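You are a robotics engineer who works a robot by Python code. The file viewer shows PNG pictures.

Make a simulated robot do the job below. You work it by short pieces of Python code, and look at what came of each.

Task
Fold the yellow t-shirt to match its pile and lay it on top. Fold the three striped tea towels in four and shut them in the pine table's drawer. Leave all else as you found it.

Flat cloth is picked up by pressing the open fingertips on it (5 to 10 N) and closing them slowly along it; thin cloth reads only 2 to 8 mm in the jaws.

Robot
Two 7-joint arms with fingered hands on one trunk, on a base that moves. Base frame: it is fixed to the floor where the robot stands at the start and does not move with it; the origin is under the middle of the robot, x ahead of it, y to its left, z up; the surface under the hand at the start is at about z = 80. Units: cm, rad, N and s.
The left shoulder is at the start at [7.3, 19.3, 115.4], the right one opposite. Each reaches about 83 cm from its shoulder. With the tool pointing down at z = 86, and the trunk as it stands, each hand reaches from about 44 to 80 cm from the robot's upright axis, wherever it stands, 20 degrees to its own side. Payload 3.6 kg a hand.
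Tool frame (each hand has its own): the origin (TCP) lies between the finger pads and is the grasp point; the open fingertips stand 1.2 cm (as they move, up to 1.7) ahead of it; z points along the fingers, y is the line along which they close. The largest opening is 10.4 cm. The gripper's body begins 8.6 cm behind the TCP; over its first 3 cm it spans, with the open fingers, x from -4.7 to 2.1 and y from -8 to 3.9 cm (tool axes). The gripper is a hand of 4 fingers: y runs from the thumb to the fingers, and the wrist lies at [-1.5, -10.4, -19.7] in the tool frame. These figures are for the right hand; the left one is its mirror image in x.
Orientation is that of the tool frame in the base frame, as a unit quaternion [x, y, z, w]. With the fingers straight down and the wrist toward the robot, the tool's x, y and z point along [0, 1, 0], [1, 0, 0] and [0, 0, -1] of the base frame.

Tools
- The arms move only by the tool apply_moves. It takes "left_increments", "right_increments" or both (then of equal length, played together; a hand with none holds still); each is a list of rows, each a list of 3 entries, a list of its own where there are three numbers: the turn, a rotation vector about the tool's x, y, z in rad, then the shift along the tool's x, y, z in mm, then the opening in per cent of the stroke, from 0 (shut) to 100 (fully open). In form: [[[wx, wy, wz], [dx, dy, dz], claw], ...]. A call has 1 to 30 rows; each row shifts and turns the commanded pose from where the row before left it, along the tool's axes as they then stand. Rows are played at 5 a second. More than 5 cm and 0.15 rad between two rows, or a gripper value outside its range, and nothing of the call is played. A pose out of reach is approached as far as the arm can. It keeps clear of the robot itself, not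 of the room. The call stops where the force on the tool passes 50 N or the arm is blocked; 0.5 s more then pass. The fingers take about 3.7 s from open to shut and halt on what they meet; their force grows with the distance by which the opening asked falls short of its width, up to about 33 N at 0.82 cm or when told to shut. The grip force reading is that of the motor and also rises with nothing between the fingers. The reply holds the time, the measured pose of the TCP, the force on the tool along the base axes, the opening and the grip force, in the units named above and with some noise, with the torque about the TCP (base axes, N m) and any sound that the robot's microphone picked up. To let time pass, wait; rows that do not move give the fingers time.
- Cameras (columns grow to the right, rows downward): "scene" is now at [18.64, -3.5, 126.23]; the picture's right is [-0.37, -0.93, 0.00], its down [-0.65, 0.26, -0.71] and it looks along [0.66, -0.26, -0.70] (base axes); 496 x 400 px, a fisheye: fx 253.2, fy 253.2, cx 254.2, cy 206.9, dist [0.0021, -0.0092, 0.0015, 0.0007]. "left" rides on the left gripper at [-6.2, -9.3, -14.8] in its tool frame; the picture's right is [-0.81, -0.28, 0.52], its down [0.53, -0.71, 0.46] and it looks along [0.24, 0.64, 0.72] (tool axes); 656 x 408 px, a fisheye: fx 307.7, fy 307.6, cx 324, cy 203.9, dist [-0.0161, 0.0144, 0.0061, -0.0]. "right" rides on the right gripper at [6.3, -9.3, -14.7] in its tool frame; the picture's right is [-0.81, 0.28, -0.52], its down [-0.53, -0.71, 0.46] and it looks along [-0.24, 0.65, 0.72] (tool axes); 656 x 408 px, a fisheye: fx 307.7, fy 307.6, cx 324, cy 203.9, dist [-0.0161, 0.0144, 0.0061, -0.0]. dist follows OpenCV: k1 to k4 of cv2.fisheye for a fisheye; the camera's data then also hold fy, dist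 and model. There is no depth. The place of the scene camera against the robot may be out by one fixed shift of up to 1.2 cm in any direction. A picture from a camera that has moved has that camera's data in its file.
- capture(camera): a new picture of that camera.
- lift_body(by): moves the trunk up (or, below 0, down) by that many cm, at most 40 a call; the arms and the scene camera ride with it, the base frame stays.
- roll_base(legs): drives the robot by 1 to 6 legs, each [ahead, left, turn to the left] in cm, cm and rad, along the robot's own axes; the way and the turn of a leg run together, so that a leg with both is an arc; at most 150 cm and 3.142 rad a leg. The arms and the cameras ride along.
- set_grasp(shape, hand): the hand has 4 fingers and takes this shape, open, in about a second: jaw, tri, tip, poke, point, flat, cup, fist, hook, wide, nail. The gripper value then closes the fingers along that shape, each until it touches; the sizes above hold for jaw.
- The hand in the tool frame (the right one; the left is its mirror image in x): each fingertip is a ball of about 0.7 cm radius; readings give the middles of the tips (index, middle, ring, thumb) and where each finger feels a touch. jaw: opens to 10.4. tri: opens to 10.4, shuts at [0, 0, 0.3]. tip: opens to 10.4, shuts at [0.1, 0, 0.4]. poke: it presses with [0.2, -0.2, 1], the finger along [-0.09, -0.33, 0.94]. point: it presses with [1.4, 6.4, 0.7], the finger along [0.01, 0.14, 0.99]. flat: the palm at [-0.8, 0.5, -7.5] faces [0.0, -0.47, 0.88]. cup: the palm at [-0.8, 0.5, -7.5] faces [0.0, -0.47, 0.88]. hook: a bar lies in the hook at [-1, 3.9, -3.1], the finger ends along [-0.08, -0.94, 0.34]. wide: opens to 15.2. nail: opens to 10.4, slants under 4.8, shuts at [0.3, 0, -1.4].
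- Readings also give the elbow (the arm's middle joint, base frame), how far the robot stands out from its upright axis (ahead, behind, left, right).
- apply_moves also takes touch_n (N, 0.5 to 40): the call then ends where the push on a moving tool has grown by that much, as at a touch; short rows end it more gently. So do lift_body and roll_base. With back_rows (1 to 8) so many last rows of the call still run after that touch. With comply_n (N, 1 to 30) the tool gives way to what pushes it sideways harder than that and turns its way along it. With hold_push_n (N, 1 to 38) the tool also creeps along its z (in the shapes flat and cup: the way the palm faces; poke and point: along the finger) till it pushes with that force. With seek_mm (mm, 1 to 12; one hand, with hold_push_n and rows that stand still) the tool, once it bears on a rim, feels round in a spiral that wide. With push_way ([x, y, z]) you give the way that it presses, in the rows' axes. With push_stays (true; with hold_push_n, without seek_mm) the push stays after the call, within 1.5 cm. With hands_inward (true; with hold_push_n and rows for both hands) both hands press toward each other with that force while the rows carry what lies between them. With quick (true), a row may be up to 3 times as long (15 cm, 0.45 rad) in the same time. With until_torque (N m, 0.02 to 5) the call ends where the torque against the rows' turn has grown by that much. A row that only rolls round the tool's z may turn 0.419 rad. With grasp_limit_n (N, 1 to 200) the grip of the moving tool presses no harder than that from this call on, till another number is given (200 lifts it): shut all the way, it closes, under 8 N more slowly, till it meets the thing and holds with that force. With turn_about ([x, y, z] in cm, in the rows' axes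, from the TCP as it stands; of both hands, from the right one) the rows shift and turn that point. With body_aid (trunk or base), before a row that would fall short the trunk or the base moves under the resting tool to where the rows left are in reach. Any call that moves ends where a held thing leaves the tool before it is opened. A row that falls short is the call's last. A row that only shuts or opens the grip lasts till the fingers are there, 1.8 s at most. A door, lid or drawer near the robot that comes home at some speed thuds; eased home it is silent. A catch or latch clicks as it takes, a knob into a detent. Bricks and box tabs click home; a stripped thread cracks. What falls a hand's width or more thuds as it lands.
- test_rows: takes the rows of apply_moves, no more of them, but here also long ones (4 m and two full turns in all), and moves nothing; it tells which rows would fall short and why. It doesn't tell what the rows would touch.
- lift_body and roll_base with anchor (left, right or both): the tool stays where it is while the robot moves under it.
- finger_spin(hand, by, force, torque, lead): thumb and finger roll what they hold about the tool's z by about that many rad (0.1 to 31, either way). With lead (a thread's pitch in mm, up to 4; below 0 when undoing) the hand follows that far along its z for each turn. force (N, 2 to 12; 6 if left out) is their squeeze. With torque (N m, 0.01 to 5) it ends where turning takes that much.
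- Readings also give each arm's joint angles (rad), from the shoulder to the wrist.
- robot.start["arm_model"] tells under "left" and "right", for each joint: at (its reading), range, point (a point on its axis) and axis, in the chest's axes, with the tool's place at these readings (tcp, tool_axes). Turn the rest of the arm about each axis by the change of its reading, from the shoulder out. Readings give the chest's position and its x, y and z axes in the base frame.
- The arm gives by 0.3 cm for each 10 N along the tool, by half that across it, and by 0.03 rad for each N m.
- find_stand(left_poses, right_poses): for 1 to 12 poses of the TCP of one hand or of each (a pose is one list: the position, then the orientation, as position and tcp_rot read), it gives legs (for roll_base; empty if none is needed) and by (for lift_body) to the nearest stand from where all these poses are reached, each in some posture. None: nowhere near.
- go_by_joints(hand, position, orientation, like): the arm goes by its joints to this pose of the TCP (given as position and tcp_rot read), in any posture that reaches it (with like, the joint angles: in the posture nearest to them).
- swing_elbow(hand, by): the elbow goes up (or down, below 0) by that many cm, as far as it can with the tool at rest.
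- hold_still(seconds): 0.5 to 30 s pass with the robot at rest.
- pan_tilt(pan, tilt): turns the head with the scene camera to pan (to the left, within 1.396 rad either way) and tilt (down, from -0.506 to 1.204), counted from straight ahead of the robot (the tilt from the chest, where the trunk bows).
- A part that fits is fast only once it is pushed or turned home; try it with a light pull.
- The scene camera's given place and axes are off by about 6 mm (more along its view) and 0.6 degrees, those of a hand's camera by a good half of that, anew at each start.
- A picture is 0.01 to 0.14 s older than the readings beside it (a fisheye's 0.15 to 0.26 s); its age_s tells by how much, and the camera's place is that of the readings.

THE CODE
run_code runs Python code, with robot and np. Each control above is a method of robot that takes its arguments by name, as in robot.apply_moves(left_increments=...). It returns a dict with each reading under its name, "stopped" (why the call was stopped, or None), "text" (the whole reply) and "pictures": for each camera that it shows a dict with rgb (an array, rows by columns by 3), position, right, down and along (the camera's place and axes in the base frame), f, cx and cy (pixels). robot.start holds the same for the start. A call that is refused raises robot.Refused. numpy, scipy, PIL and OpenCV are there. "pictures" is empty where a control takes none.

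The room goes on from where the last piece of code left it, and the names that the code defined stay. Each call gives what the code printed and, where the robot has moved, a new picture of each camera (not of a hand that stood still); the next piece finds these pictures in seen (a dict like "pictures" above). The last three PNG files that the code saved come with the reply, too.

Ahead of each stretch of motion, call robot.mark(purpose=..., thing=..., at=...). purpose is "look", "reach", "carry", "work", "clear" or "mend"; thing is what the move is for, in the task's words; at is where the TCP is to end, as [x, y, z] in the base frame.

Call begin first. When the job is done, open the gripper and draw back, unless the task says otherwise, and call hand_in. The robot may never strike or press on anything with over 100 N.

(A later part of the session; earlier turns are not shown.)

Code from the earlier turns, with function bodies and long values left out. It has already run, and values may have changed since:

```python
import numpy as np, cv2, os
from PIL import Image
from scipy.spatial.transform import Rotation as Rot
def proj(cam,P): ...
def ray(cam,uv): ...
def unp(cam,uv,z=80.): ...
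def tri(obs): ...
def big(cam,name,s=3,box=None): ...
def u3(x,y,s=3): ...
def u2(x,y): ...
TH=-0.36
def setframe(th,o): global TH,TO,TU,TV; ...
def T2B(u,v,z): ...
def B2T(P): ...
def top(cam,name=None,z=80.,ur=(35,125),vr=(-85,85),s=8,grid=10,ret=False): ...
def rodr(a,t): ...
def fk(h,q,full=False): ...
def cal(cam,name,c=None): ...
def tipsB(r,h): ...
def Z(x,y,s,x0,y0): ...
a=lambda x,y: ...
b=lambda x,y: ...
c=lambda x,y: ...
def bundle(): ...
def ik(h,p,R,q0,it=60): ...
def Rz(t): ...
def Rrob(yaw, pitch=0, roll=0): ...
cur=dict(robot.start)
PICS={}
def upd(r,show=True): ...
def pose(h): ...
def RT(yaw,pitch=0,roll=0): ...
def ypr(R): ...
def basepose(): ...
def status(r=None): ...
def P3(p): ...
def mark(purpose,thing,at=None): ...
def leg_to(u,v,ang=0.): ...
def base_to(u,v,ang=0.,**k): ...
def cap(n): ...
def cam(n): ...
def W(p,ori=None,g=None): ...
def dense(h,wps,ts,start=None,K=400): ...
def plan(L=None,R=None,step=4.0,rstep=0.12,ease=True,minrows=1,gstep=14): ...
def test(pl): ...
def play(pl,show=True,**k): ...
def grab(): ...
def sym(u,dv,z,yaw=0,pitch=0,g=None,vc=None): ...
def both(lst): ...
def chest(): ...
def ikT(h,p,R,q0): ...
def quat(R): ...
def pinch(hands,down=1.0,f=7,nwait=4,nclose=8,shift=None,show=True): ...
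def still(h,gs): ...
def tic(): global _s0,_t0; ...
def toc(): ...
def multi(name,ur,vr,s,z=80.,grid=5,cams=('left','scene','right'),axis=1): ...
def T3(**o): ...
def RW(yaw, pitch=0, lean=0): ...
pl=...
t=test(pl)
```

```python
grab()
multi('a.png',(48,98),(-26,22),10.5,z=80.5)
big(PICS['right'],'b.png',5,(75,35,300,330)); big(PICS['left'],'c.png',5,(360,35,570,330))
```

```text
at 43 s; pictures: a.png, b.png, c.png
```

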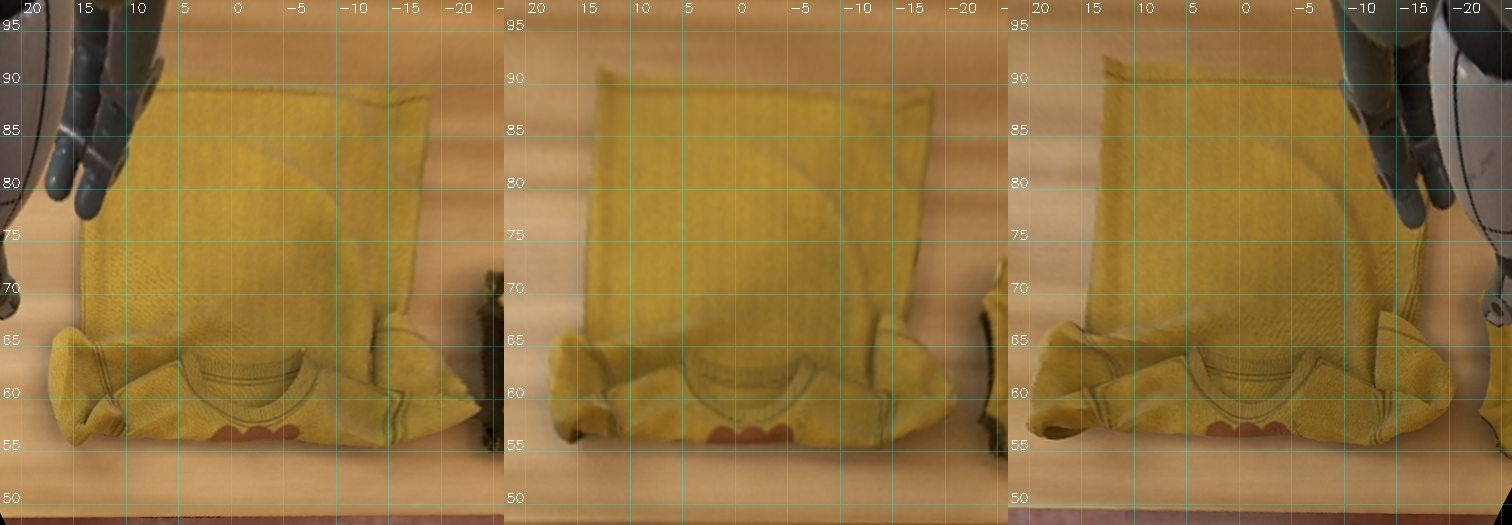

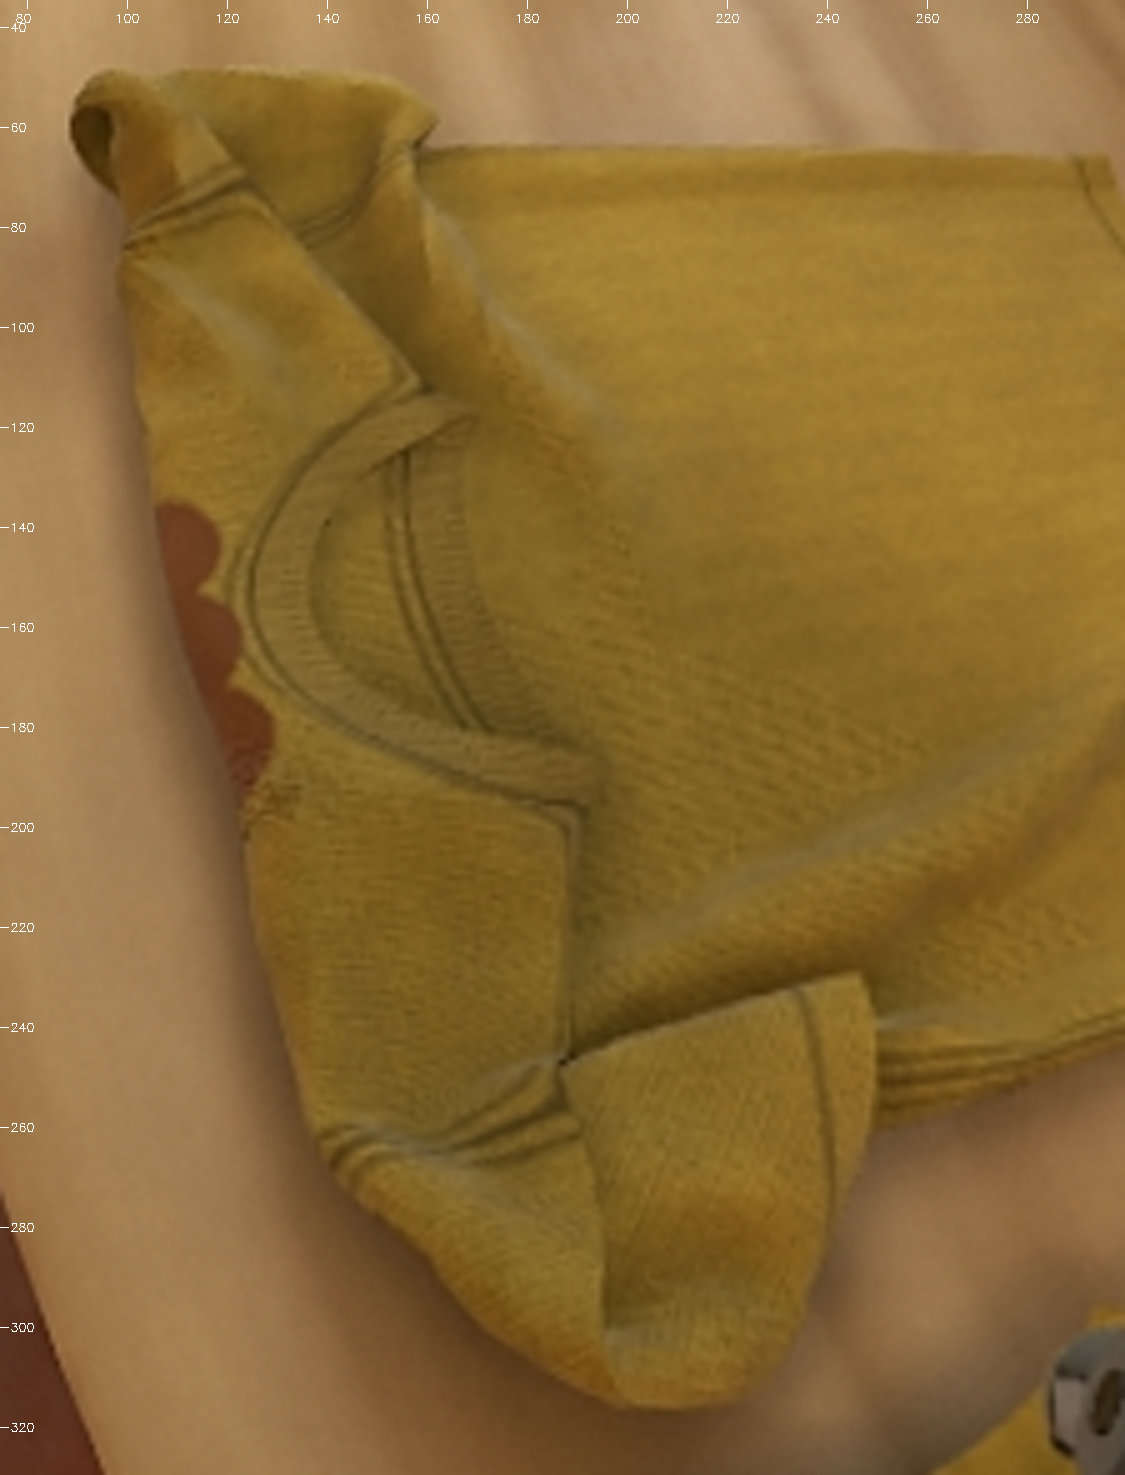

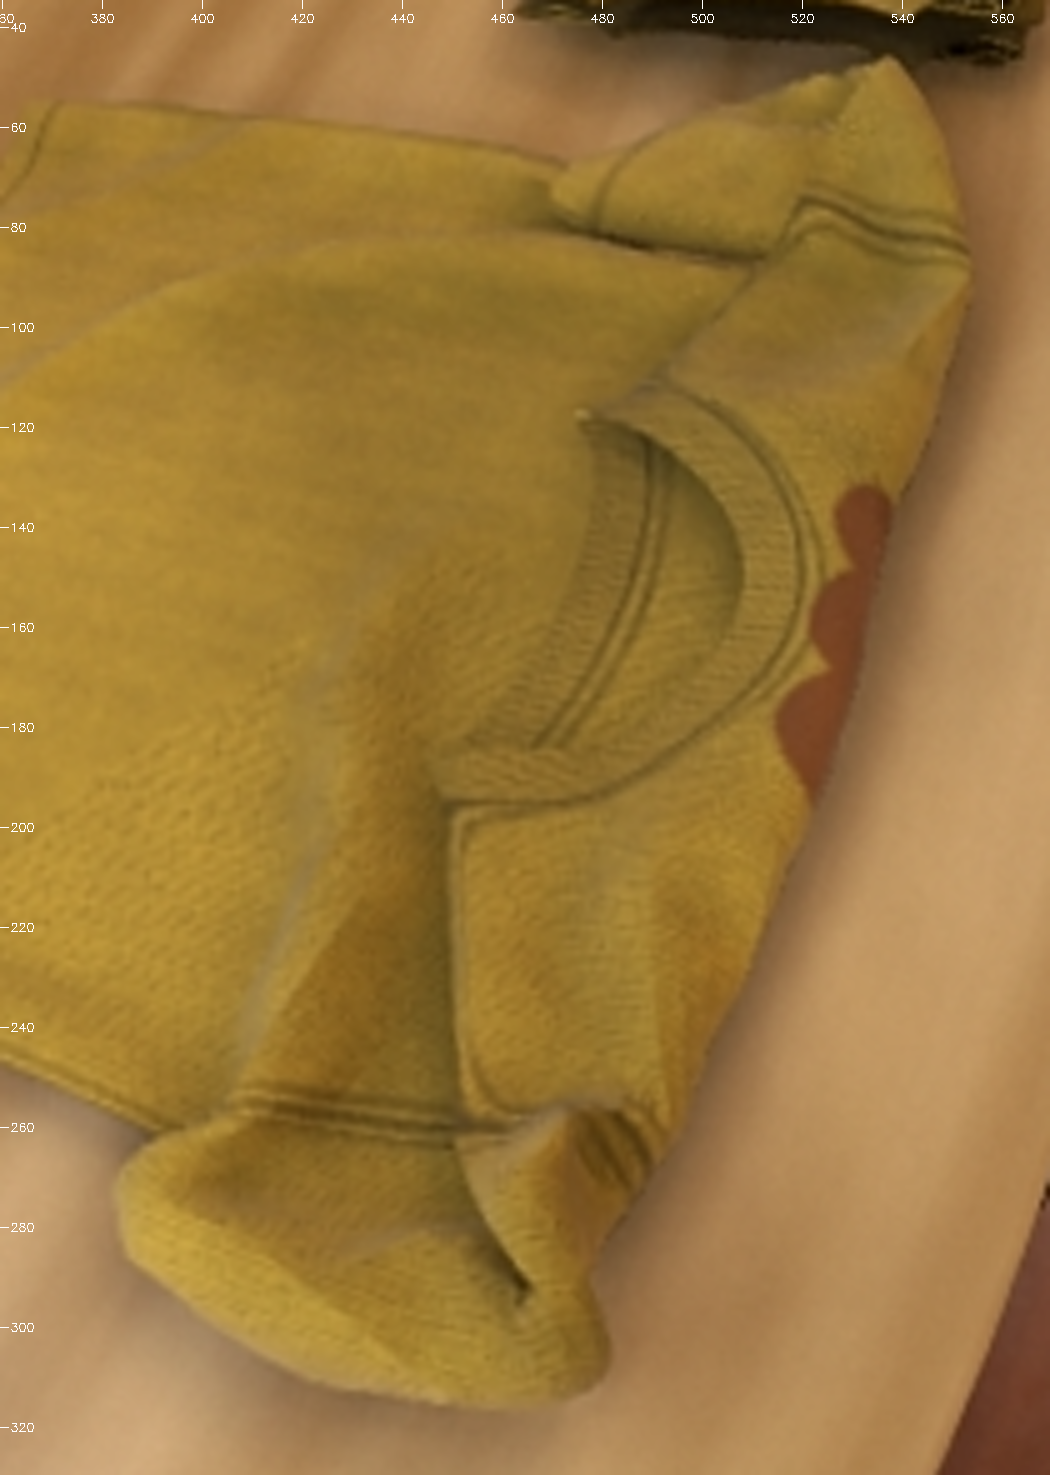

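```python
def vtest(base,L=None,R=None,dz=0,short=True):
    # test waypoints (table frame) as if the robot stood at base=(u,v,ang)
    u0,v0,a0=basepose(); pl={}
    M=Rz(TH+a0)@Rz(-(TH+base[2]))
    for h,w in(('left',L),('right',R)):
        if not w: continue
        p,Rc=pose(h); rows=[]; Rl=Rc
        for q,o,g in w:
            Ri=Rl if o is None else M@(o if isinstance(o,np.ndarray) and o.shape==(3,3) else RT(*o)); Rl=Ri
            pi=P3((u0,v0,0))+M@(P3(q)-P3((base[0],base[1],dz)))
            rows.append([Rot.from_matrix(Rc.T@Ri).as_rotvec().tolist(),(Rc.T@(pi-p)*10).tolist(),30]); p,Rc=pi,Ri
        pl[h+'_increments']=rows
    t=robot.test_rows(**pl)['text']
    return ' || '.join(x[:230] for x in t.split('\n') if 'fingertips' not in x)
print(vtest((20,.5,0),**both([sym(88,14,82,0,0,vc=-2.5),sym(84,14.5,100,0,10,vc=0),sym(66,14.5,124,0,30,vc=6),sym(60,14.5,123,0,25,vc=8),sym(80,14.5,102,0,10,vc=8),sym(94,14.5,87,0,0,vc=8)])))
uc=56;vc=8
def sidefold(s,yf,yn,far='left'):
    F=[W((uc+42.5,vc+s*14,90),RW(yf)),W((uc+42.5,vc+s*14,81),RW(yf)),W((uc+42.5,vc+s*9,87),RW(yf)),W((uc+42.5,vc+s*3.4,82.5),RW(yf))]
    N=[W((uc+13,vc+s*23,92),RW(yn)),W((uc+13,vc+s*23,81),RW(yn)),W((uc+13,vc+s*9,94),RW(yn)),W((uc+13,vc-s*5.6,82.5),RW(yn))]
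    return dict(L=F,R=N) if far=='left' else dict(L=N,R=F)
for base in [(27,20,0),(27,26,-0.3),(27,32,-0.5)]:
    for yf,yn in [(-20,30),(-45,45),(-60,60),(-70,0)]:
        print(base,yf,yn,'\n   L:',vtest(base,**sidefold(1,yf,yn)),'\n   R:',vtest(base,**sidefold(-1,yf,yn)))
```

```text
right hand would fall short: row 4, 5 (row 4: the arm would meet the robot's body; short by 6.0 cm and 0.07 rad; another posture of the arm reaches the last pose; with body_aid the robot looks for a place from which the rows are i
(27, 20, 0) -20 30 
   L: left hand would fall short: row 4 (row 4: the arm is stretched; short by 1.5 cm and 0.0 rad; the last pose is in reach with the trunk moved by -5.0 cm; with body_aid the robot looks for a place from which the rows are in reach) 
   R: left hand would fall short: row 1, 2, 3, 4 (row 1: joint 2 at its end (1 is at the shoulder); short by 8.9 cm and 0.035 rad; the last pose is in reach with the trunk moved by -20.0 cm; with body_aid the robot looks for a place fro
(27, 20, 0) -45 45 
   L: left hand would fall short: row 4 (row 4: the arm is stretched; short by 6.3 cm and 0.0 rad; the last pose is in reach with the trunk moved by -10.0 cm; with body_aid the robot looks for a place from which the rows are in reach) 
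   R: left hand would fall short: row 1, 2, 3, 4 (row 1: joint 2 at its end (1 is at the shoulder); short by 9.4 cm and 0.035 rad; the last pose is in reach with the trunk moved by -25.0 cm; with body_aid the robot looks for a place fro
(27, 20, 0) -60 60 
   L: left hand would fall short: row 1, 2, 3, 4 (row 1: the arm is stretched; short by 0.7 cm and 0.0 rad; the last pose is in reach with the trunk moved by -20.0 cm; with body_aid the robot looks for a place from which the rows are in 
   R: left hand would fall short: row 1, 2, 3, 4 (row 1: joint 2 at its end (1 is at the shoulder); short by 10.6 cm and 0.105 rad; no clear posture reaches the last pose from here; it does with the base 10.0 cm ahead and 0.0 to the lef
(27, 20, 0) -70 0 
   L: left hand would fall short: row 1, 2, 3, 4 (row 1: the arm would meet the other arm; short by 2.8 cm and 0.052 rad; the last pose is in reach with the trunk moved by -25.0 cm; with body_aid the robot looks for a place from which t || right hand would fall short: row 1, 2 (row 1: the arm would meet the other arm; short by 2.3 cm and 0.052 rad; another posture of the arm reaches the last pose; with body_aid the robot looks for a place from which the rows are in  
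   R: left hand would fall short: row 1, 2, 3, 4 (row 1: the arm is stretched; short by 11.7 cm and 0.122 rad; no clear posture reaches the last pose from here; it does with the base 10.0 cm ahead and 0.0 to the left and the trunk moved
(27, 26, -0.3) -20 30 
   L: every row is in reach 
   R: left hand would fall short: row 1, 2, 3, 4 (row 1: the arm is stretched; short by 5.8 cm and 0.087 rad; the last pose is in reach with the trunk moved by -5.0 cm; with body_aid the robot looks for a place from which the rows are i
(27, 26, -0.3) -45 45 
   L: every row is in reach 
   R: left hand would fall short: row 1, 2, 3, 4 (row 1: the arm is stretched; short by 6.3 cm and 0.017 rad; the last pose is in reach with the trunk moved by -5.0 cm; with body_aid the robot looks for a place from which the rows are i
(27, 26, -0.3) -60 60 
   L: every row is in reach 
   R: left hand would fall short: row 1, 2, 3, 4 (row 1: the arm is stretched; short by 7.4 cm and 0.017 rad; the last pose is in reach with the trunk moved by -10.0 cm; with body_aid the robot looks for a place from which the rows are 
(27, 26, -0.3) -70 0 
   L: left hand would fall short: row 4 (row 4: the arm is stretched; short by 3.5 cm and 0.0 rad; the last pose is in reach with the trunk moved by -5.0 cm; with body_aid the robot looks for a place from which the rows are in reach) 
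   R: left hand would fall short: row 1, 2, 3, 4 (row 1: the arm is stretched; short by 8.3 cm and 0.052 rad; the last pose is in reach with the trunk moved by -15.0 cm; with body_aid the robot looks for a place from which the rows are 
(27, 32, -0.5) -20 30 
   L: every row is in reach 
   R: left hand would fall short: row 1, 2, 3, 4 (row 1: the arm is stretched; short by 5.6 cm and 0.105 rad; another posture of the arm reaches the last pose; with body_aid the robot looks for a place from which the rows are in reach)
(27, 32, -0.5) -45 45 
   L: every row is in reach 
   R: left hand would fall short: row 1, 2, 3, 4 (row 1: the arm is stretched; short by 5.8 cm and 0.052 rad; the last pose is in reach with the trunk moved by -5.0 cm; with body_aid the robot looks for a place from which the rows are i
(27, 32, -0.5) -60 60 
   L: every row is in reach 
   R: left hand would fall short: row 1, 2, 3, 4 (row 1: the arm is stretched; short by 6.9 cm and 0.0 rad; the last pose is in reach with the trunk moved by -5.0 cm; with body_aid the robot looks for a place from which the rows are in 
(27, 32, -0.5) -70 0 
   L: every row is in reach 
   R: left hand would fall short: row 1, 2, 3, 4 (row 1: the arm is stretched; short by 7.7 cm and 0.017 rad; the last pose is in reach with the trunk moved by -10.0 cm; with body_aid the robot looks for a place from which the rows are
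at 43 s; pictures: scene
```

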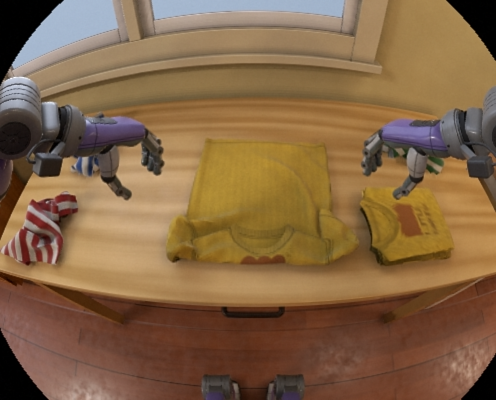

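```python
for u0 in (15,17,19):
  for pt in (0,20):
    print(u0,pt,vtest((u0,7,0),**both([sym(88,14,82,0,0,vc=-2.5),sym(84,14.5,100,0,10,vc=0),sym(66,14.5,124,0,25,vc=6),sym(56,14.5,122,0,pt,vc=7),sym(78,14.5,102,0,10,vc=7),sym(90,14.5,90,0,15,vc=7),sym(97,14.5,82.5,0,25,vc=7)])))
```

```text
15 0 every row is in reach
15 20 every row is in reach
17 0 every row is in reach
17 20 every row is in reach
19 0 left hand would fall short: row 4 (row 4: the arm would meet the robot's body; short by 4.8 cm and 0.192 rad; another posture of the arm reaches the last pose; with body_aid the robot looks for a place from which the rows are in r
19 20 every row is in reach
at 43 s; pictures: scene
```

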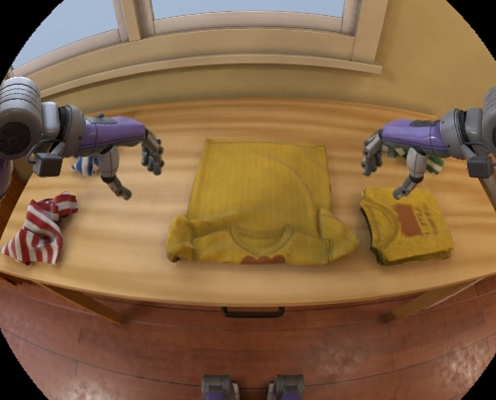

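```python
def go(L=None,R=None,opts={},**k):
    pl=plan(L=L,R=R,**k); r=robot.test_rows(**pl) if len(next(iter(pl.values())))<=30 else test(pl)
    if 'short' in r['text']:
        print('NOT PLAYED:',' || '.join(x[:300] for x in r['text'].split('\n') if 'fingertips' not in x)); raise RuntimeError('short')
    return play(pl,**opts)
tic()
mark('mend','yellow t-shirt',(87.6,10.6,82.2))
base_to(18,7)
go(L=[W((83,12,88),RT(-8,3),46),W((87.6,10.6,82.3),RT(-3,3),46)],R=[W((82,-16,88),RT(5,3),46),W((85.8,-16,82.3),RT(-3,3),46)],opts=dict(grasp_limit_n=12))
toc()
```

```text
L [61.1 24.8 96. ] ypr [-35.  -0.  -1.] w 4.63 gf 0.0 F [-0.3  0.1  0.1] q [1.43, 1.2, -0.82, 2.34, 1.24, -1.23, 0.45] elb [ 37.  55. 109.]
  R [ 61.2 -14.3  96. ] ypr [35. -0. -0.] w 4.52 gf 0.1 F [-0.4 -0.  -0.1] q [1.44, 1.35, -0.85, 2.31, 1.34, -1.11, 0.32] elb [ 34. -42. 112.]
  base [1.7934e+01 7.1180e+00 1.0000e-03] t 44.8 chest [ 23.6   7.2 116.4]
  L [87.6 10.5 82.3] ypr [-3.  3.  0.] w 4.73 gf 0.0 F [-0.  -0.2  0.5] q [1.58, 0.2, -1.09, 1.07, 0.49, -1.1, 0.78] elb [ 53.  30. 102.]
  R [ 85.8 -16.   82.3] ypr [-3.  3.  0.] w 4.66 gf 0.0 F [-0.5  0.1  0.4] q [1.47, 0.65, -0.99, 1.31, 0.65, -1.03, 0.68] elb [ 48. -29. 102.]
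  base [1.7927e+01 7.1360e+00 1.0000e-03] t 47.3 chest [ 23.6   7.2 116.4]
wall 10 s for sim 4.1 s; now 02:58
at 47 s; pictures: scene, right, left
```

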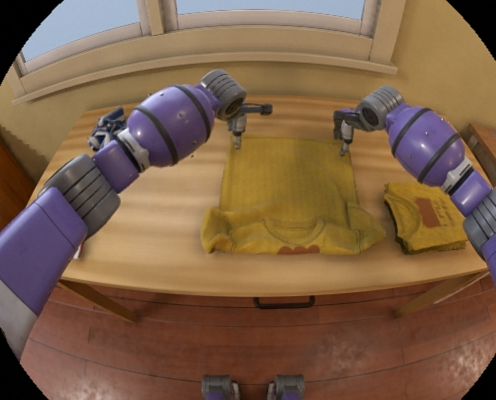

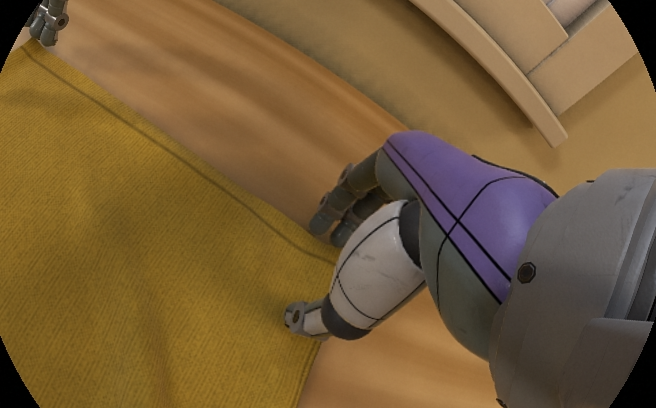

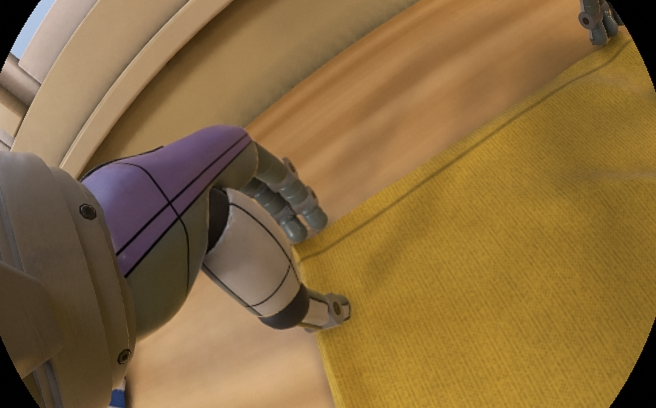

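```python
grab()
def hover(h,z=80.4,half=9,s=36,src=None):
    t=B2T(tipsB(cur,h)); c=B2T(pose(h)[0]); ur=(c[0]-half,c[0]+half); vr=(c[1]-half,c[1]+half)
    im=top(cam(src or h),None,z,ur,vr,s,2,True)
    for p in t: cv2.circle(im,(int((vr[1]-p[1])*s),int((ur[1]-p[0])*s)),int(0.7*s),(255,0,0),1)
    return im
def hov2(name='a.png',**k): Image.fromarray(np.concatenate([hover('left',**k),hover('right',**k)],1)).save(name)
hov2()
```

```text
at 47 s; pictures: a.png
```

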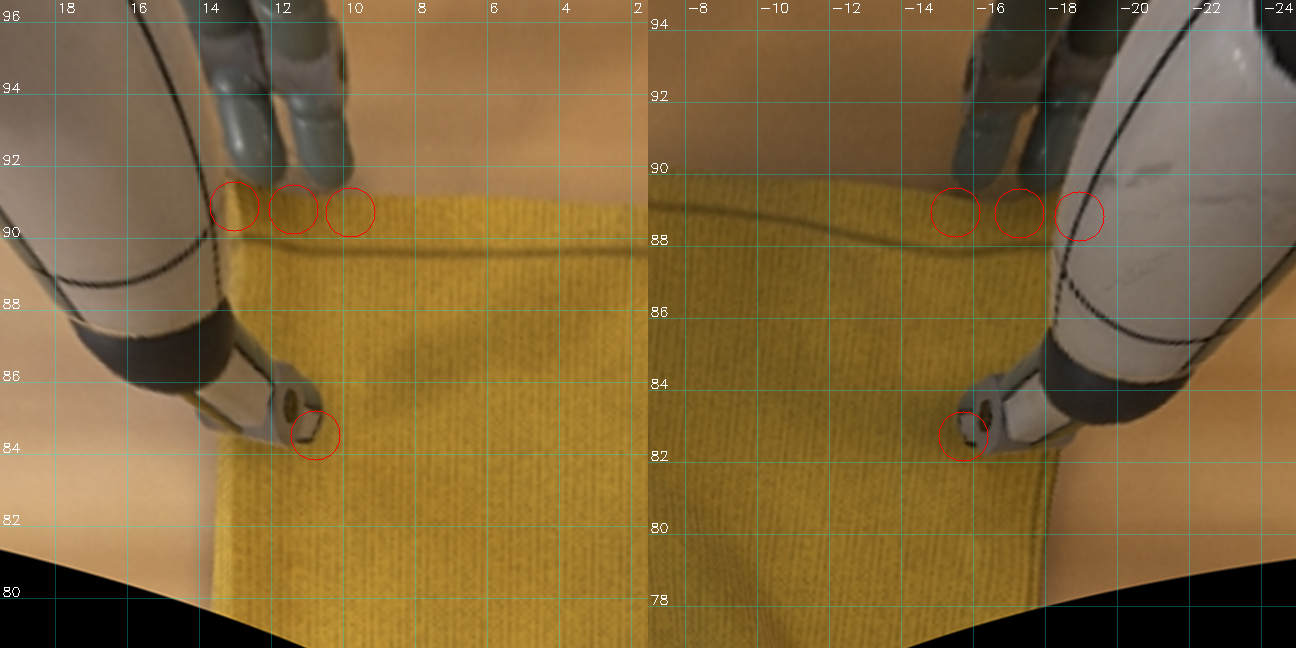

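```python
tic()
r=pinch(['left','right'],0.9,nwait=2,nclose=8); print(cur['left_fingertips'],cur['right_fingertips']); toc()
```

```text
L [87.7 10.6 81.2] ypr [-3.  3.  0.] w 0.95 gf 12.3 F [0.4 0.1 7.5] q [1.56, 0.19, -1.09, 1.04, 0.47, -1.07, 0.78] elb [ 53.  30. 101.]
  R [ 86.  -16.   81.1] ypr [-3.  4.  0.] w 1.39 gf 12.0 F [ 1.  -0.3  6.6] q [1.45, 0.64, -0.99, 1.29, 0.63, -1.0, 0.68] elb [ 48. -29. 101.]
  base [1.7937e+01 7.1400e+00 1.0000e-03] t 52.5 chest [ 23.5   7.2 116.4]
[[-0.55, 1.17, 0.27], [1.1, 1.07, 0.28], [2.73, 0.7, 0.03], [-0.12, -0.49, 0.13]] [[0.56, 1.16, 0.3], [-1.11, 1.19, 0.28], [-2.79, 1.07, 0.01], [0.09, -0.36, 0.0]]
wall 151 s for sim 5.2 s; now 03:01
at 53 s; pictures: scene, right, left
```

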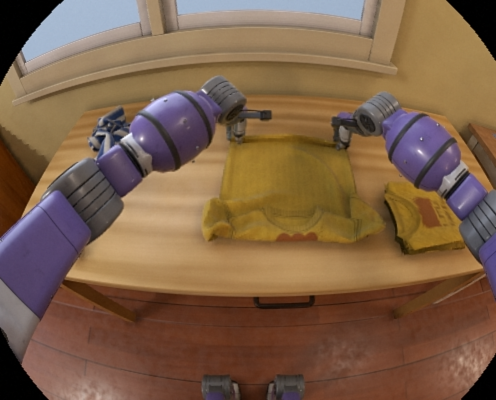

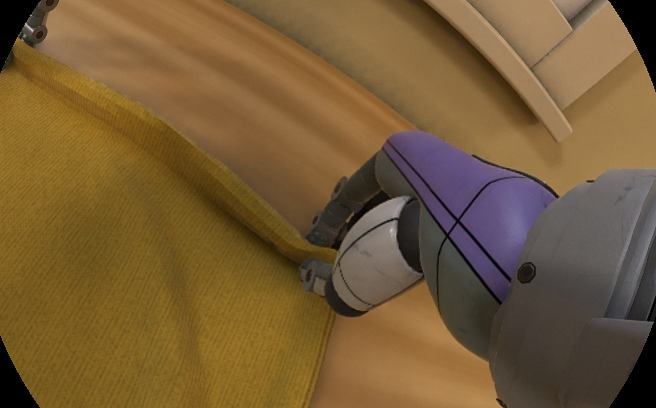

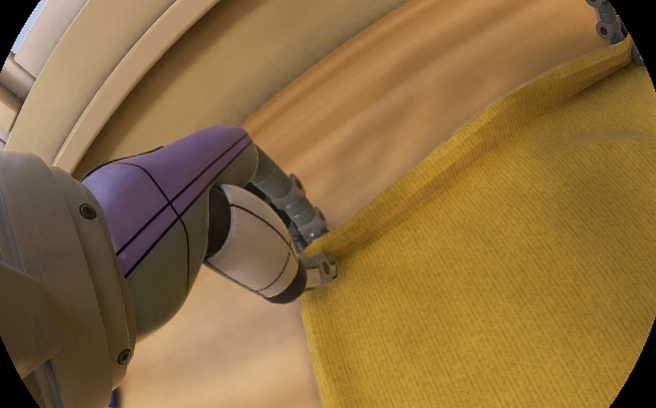

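```python
tic()
mark('mend','yellow t-shirt',(58,21,124))
go(**both([sym(86,13.7,88,0,3,vc=-2),sym(76,14,106,0,12,vc=2),sym(62,14,120,0,20,vc=6),sym(58,14,124,0,20,vc=7)]),step=3.3)
toc()
```

```text
NOT PLAYED: left hand would fall short: row 18 (row 18: the arm would meet the robot's body; short by 1.4 cm and 0.0 rad; the last pose is in reach with the trunk moved by 5.0 cm; with body_aid the robot looks for a place from which the rows are in reach)
Traceback (most recent call last):
  File "code35", line 4, in <module>
    go(**both([sym(86,13.7,88,0,3,vc=-2),sym(76,14,106,0,12,vc=2),sym(62,14,120,0,20,vc=6),sym(58,14,124,0,20,vc=7)]),step=3.3)
    ~~^^^^^^^^^^^^^^^^^^^^^^^^^^^^^^^^^^^^^^^^^^^^^^^^^^^^^^^^^^^^^^^^^^^^^^^^^^^^^^^^^^^^^^^^^^^^^^^^^^^^^^^^^^^^^^^^^^^^^^^^^
  File "code32", line 5, in go
    print('NOT PLAYED:',' || '.join(x[:300] for x in r['text'].split('\n') if 'fingertips' not in x)); raise RuntimeError('short')
                                                                                                       ^^^^^^^^^^^^^^^^^^^^^^^^^^^
RuntimeError: short
at 53 s; pictures: scene
```

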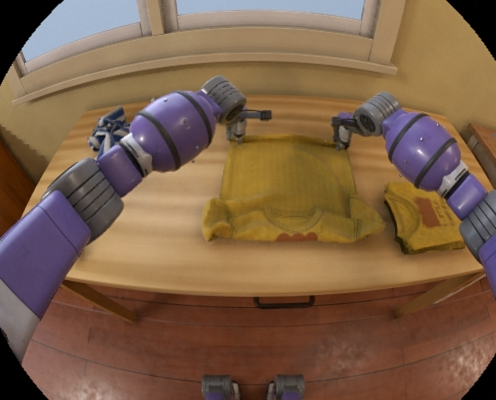

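```python
tic()
mark('mend','yellow t-shirt',(60.5,21,123))
go(**both([sym(86,13.7,88,0,3,vc=-2),sym(76,14,106,0,12,vc=2),sym(64,14,119,0,20,vc=6),sym(60.5,14,123,0,22,vc=7)]),step=3.3)
toc()
```

```text
L [ 60.6  21.1 122.7] ypr [ 0. 22. -0.] w 0.9 gf 12.0 F [-0.1 -1.  -0.2] q [2.51, 0.9, -1.08, 2.35, 1.32, -1.82, 1.33] elb [ 44.  49. 126.]
  R [ 60.9  -7.1 122.8] ypr [-0. 21. -0.] w 1.04 gf 12.5 F [-0.3  1.5 -0.4] q [2.48, 0.89, -1.04, 2.33, 1.31, -1.85, 1.31] elb [ 45. -35. 125.]
  base [1.7927e+01 7.1360e+00 1.0000e-03] t 56.4 chest [ 23.6   7.2 116.4]
wall 105 s for sim 3.9 s; now 03:03
at 57 s; pictures: scene, right, left
```

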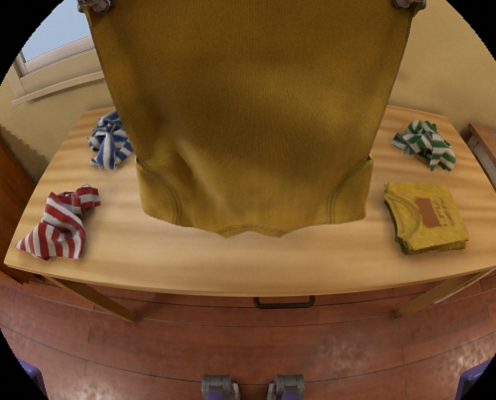

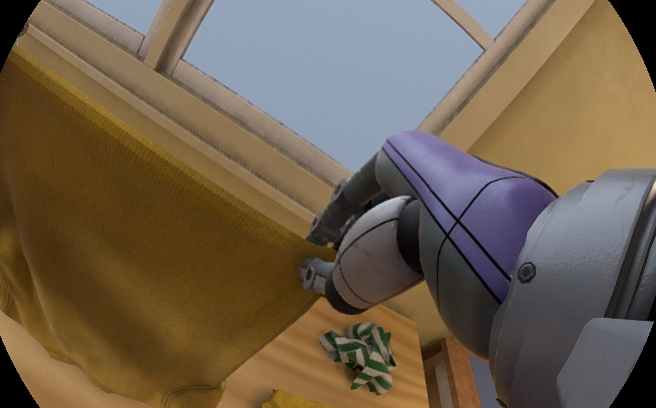

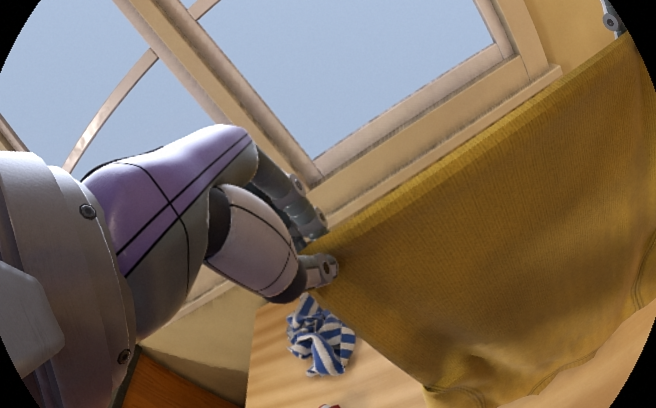

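```python
grab()
big(PICS['scene'],'a.png',5,(110,120,400,260)); big(PICS['right'],'b.png',4,(0,230,330,408)); big(PICS['left'],'c.png',4,(350,230,656,408))
```

```text
at 57 s; pictures: a.png, b.png, c.png
```

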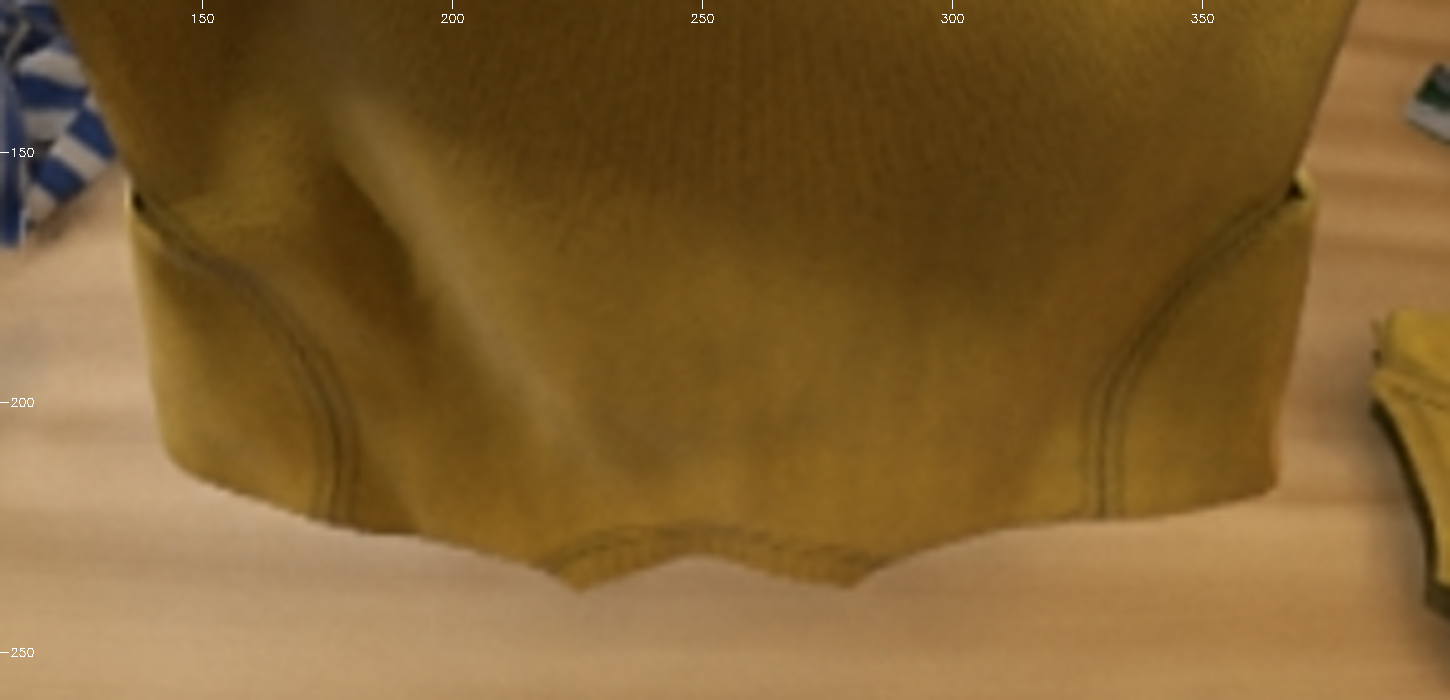

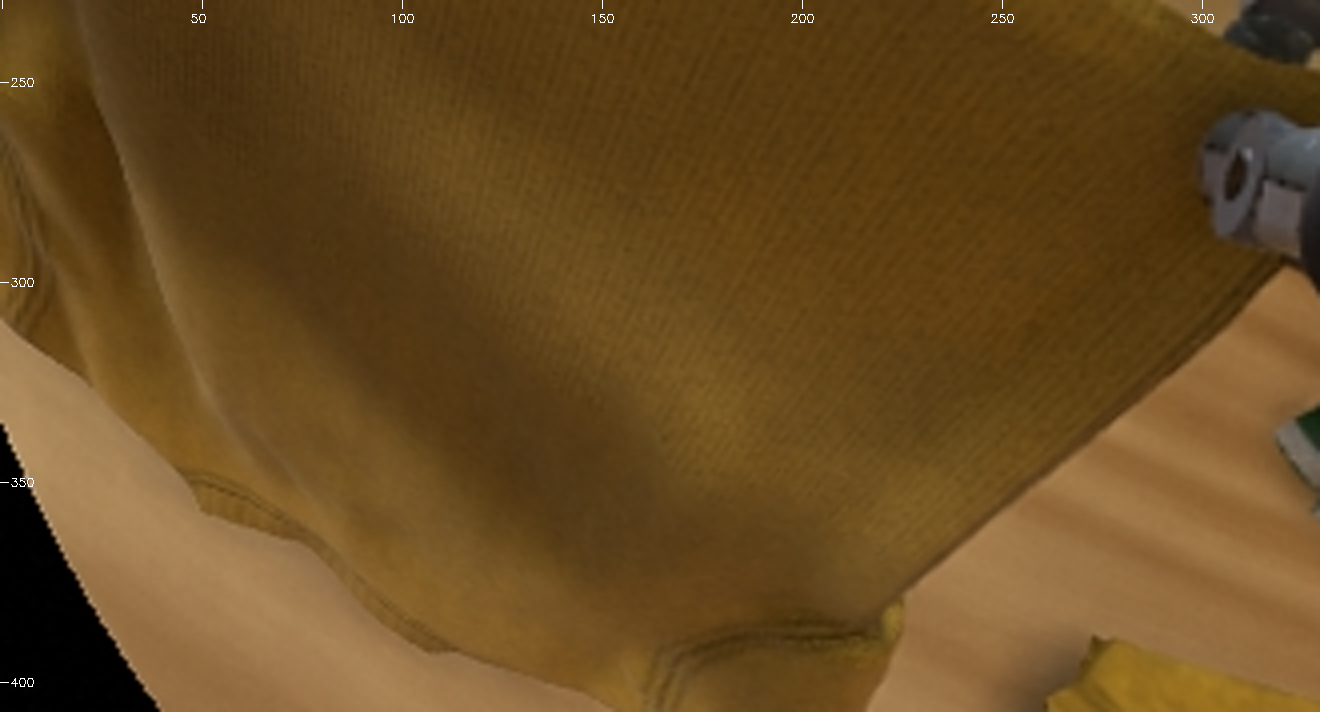

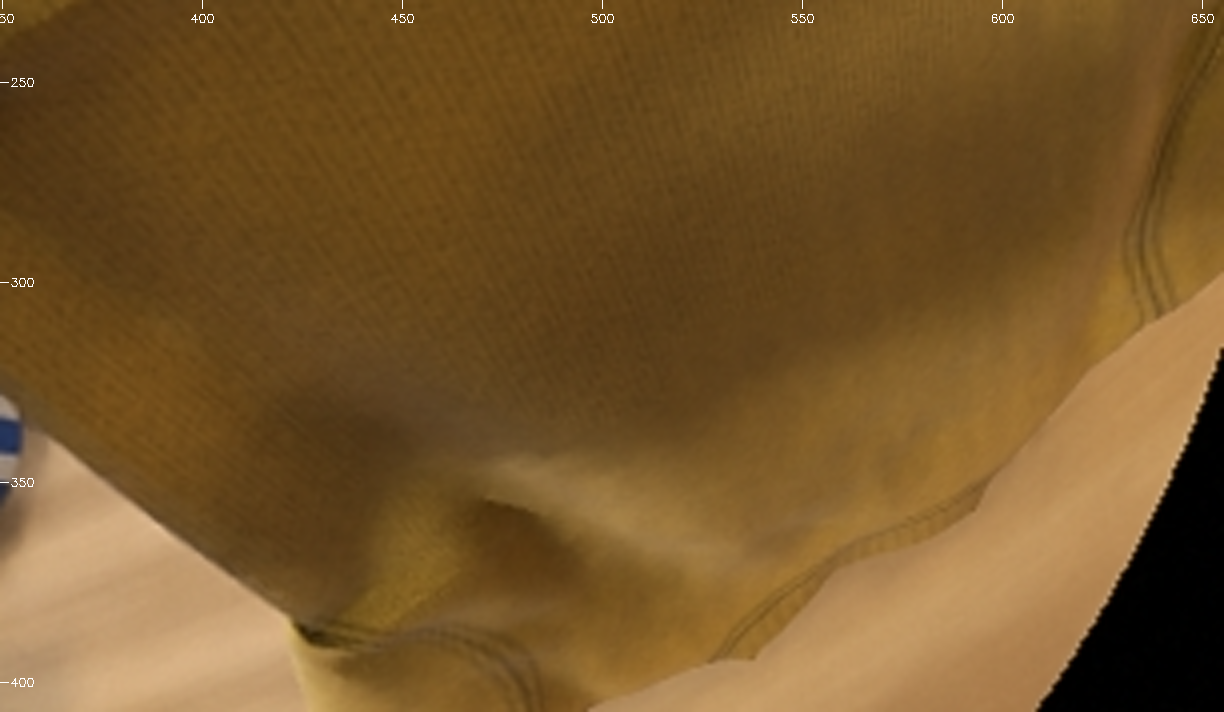

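```python
T3(scene=(225.4,237.5),right=(50,357),left=(538,394))
T3(scene=(279.5,237),right=(113,392),left=(593,357))
T3(scene=(136,158),left=(425,387))
T3(scene=(369,157),right=(221,383))
```

```text
[57.5 11.9 84. ] [[0.3, -0.5], [-0.2, 1.1], [-0.8, -0.0]]
[58.6  1.7 81.9] [[1.4, 0.4], [-2.0, 1.1], [-1.6, -1.8]]
[ 59.6  22.8 102.1] [[0.1, -0.1], [-0.1, 0.1]]
[ 61.1  -9.5 100.9] [[-1.1, -0.6], [1.0, 1.4]]
at 57 s; pictures: none, as the robot has not moved
```

```python
tic()
mark('work','yellow t-shirt',(98.5,21,82.8))
go(**both([sym(64,14,118.5,0,20,vc=7),sym(77,14,107.5,0,15,vc=7),sym(90,14,94.5,0,18,vc=7),sym(98.5,14,82.8,0,25,vc=7)]),step=3.0)
toc()
```

```text
L [98.6 21.  82.9] ypr [-0. 25.  0.] w 0.9 gf 12.0 F [-0.2 -0.3  0.1] q [1.71, 0.23, -1.45, 0.63, 0.36, -0.44, 1.12] elb [ 54.  31. 105.]
  R [98.6 -6.7 83. ] ypr [ 0. 25.  0.] w 1.04 gf 11.7 F [-0.2  0.6  0.3] q [1.71, 0.25, -1.45, 0.65, 0.35, -0.44, 1.14] elb [ 54. -17. 105.]
  base [1.7927e+01 7.1360e+00 1.0000e-03] t 61.6 chest [ 23.6   7.2 116.4]
wall 128 s for sim 5.2 s; now 03:06
at 62 s; pictures: scene, right, left
```

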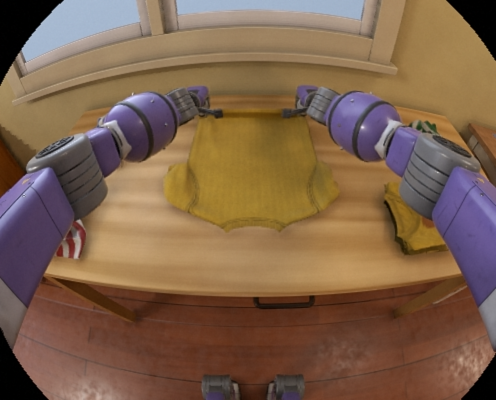

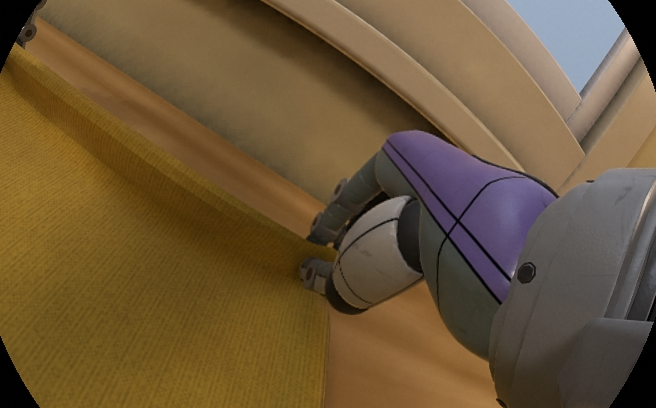

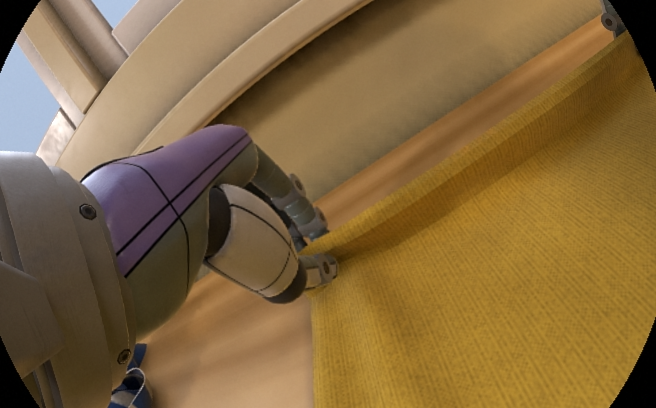

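```python
grab()
top(cam('scene'),'a.png',z=80.4,ur=(52,110),vr=(-22,36),s=18,grid=5)
big(PICS['scene'],'b.png',7,(150,100,355,240))
```

```text
at 62 s; pictures: a.png, b.png
```

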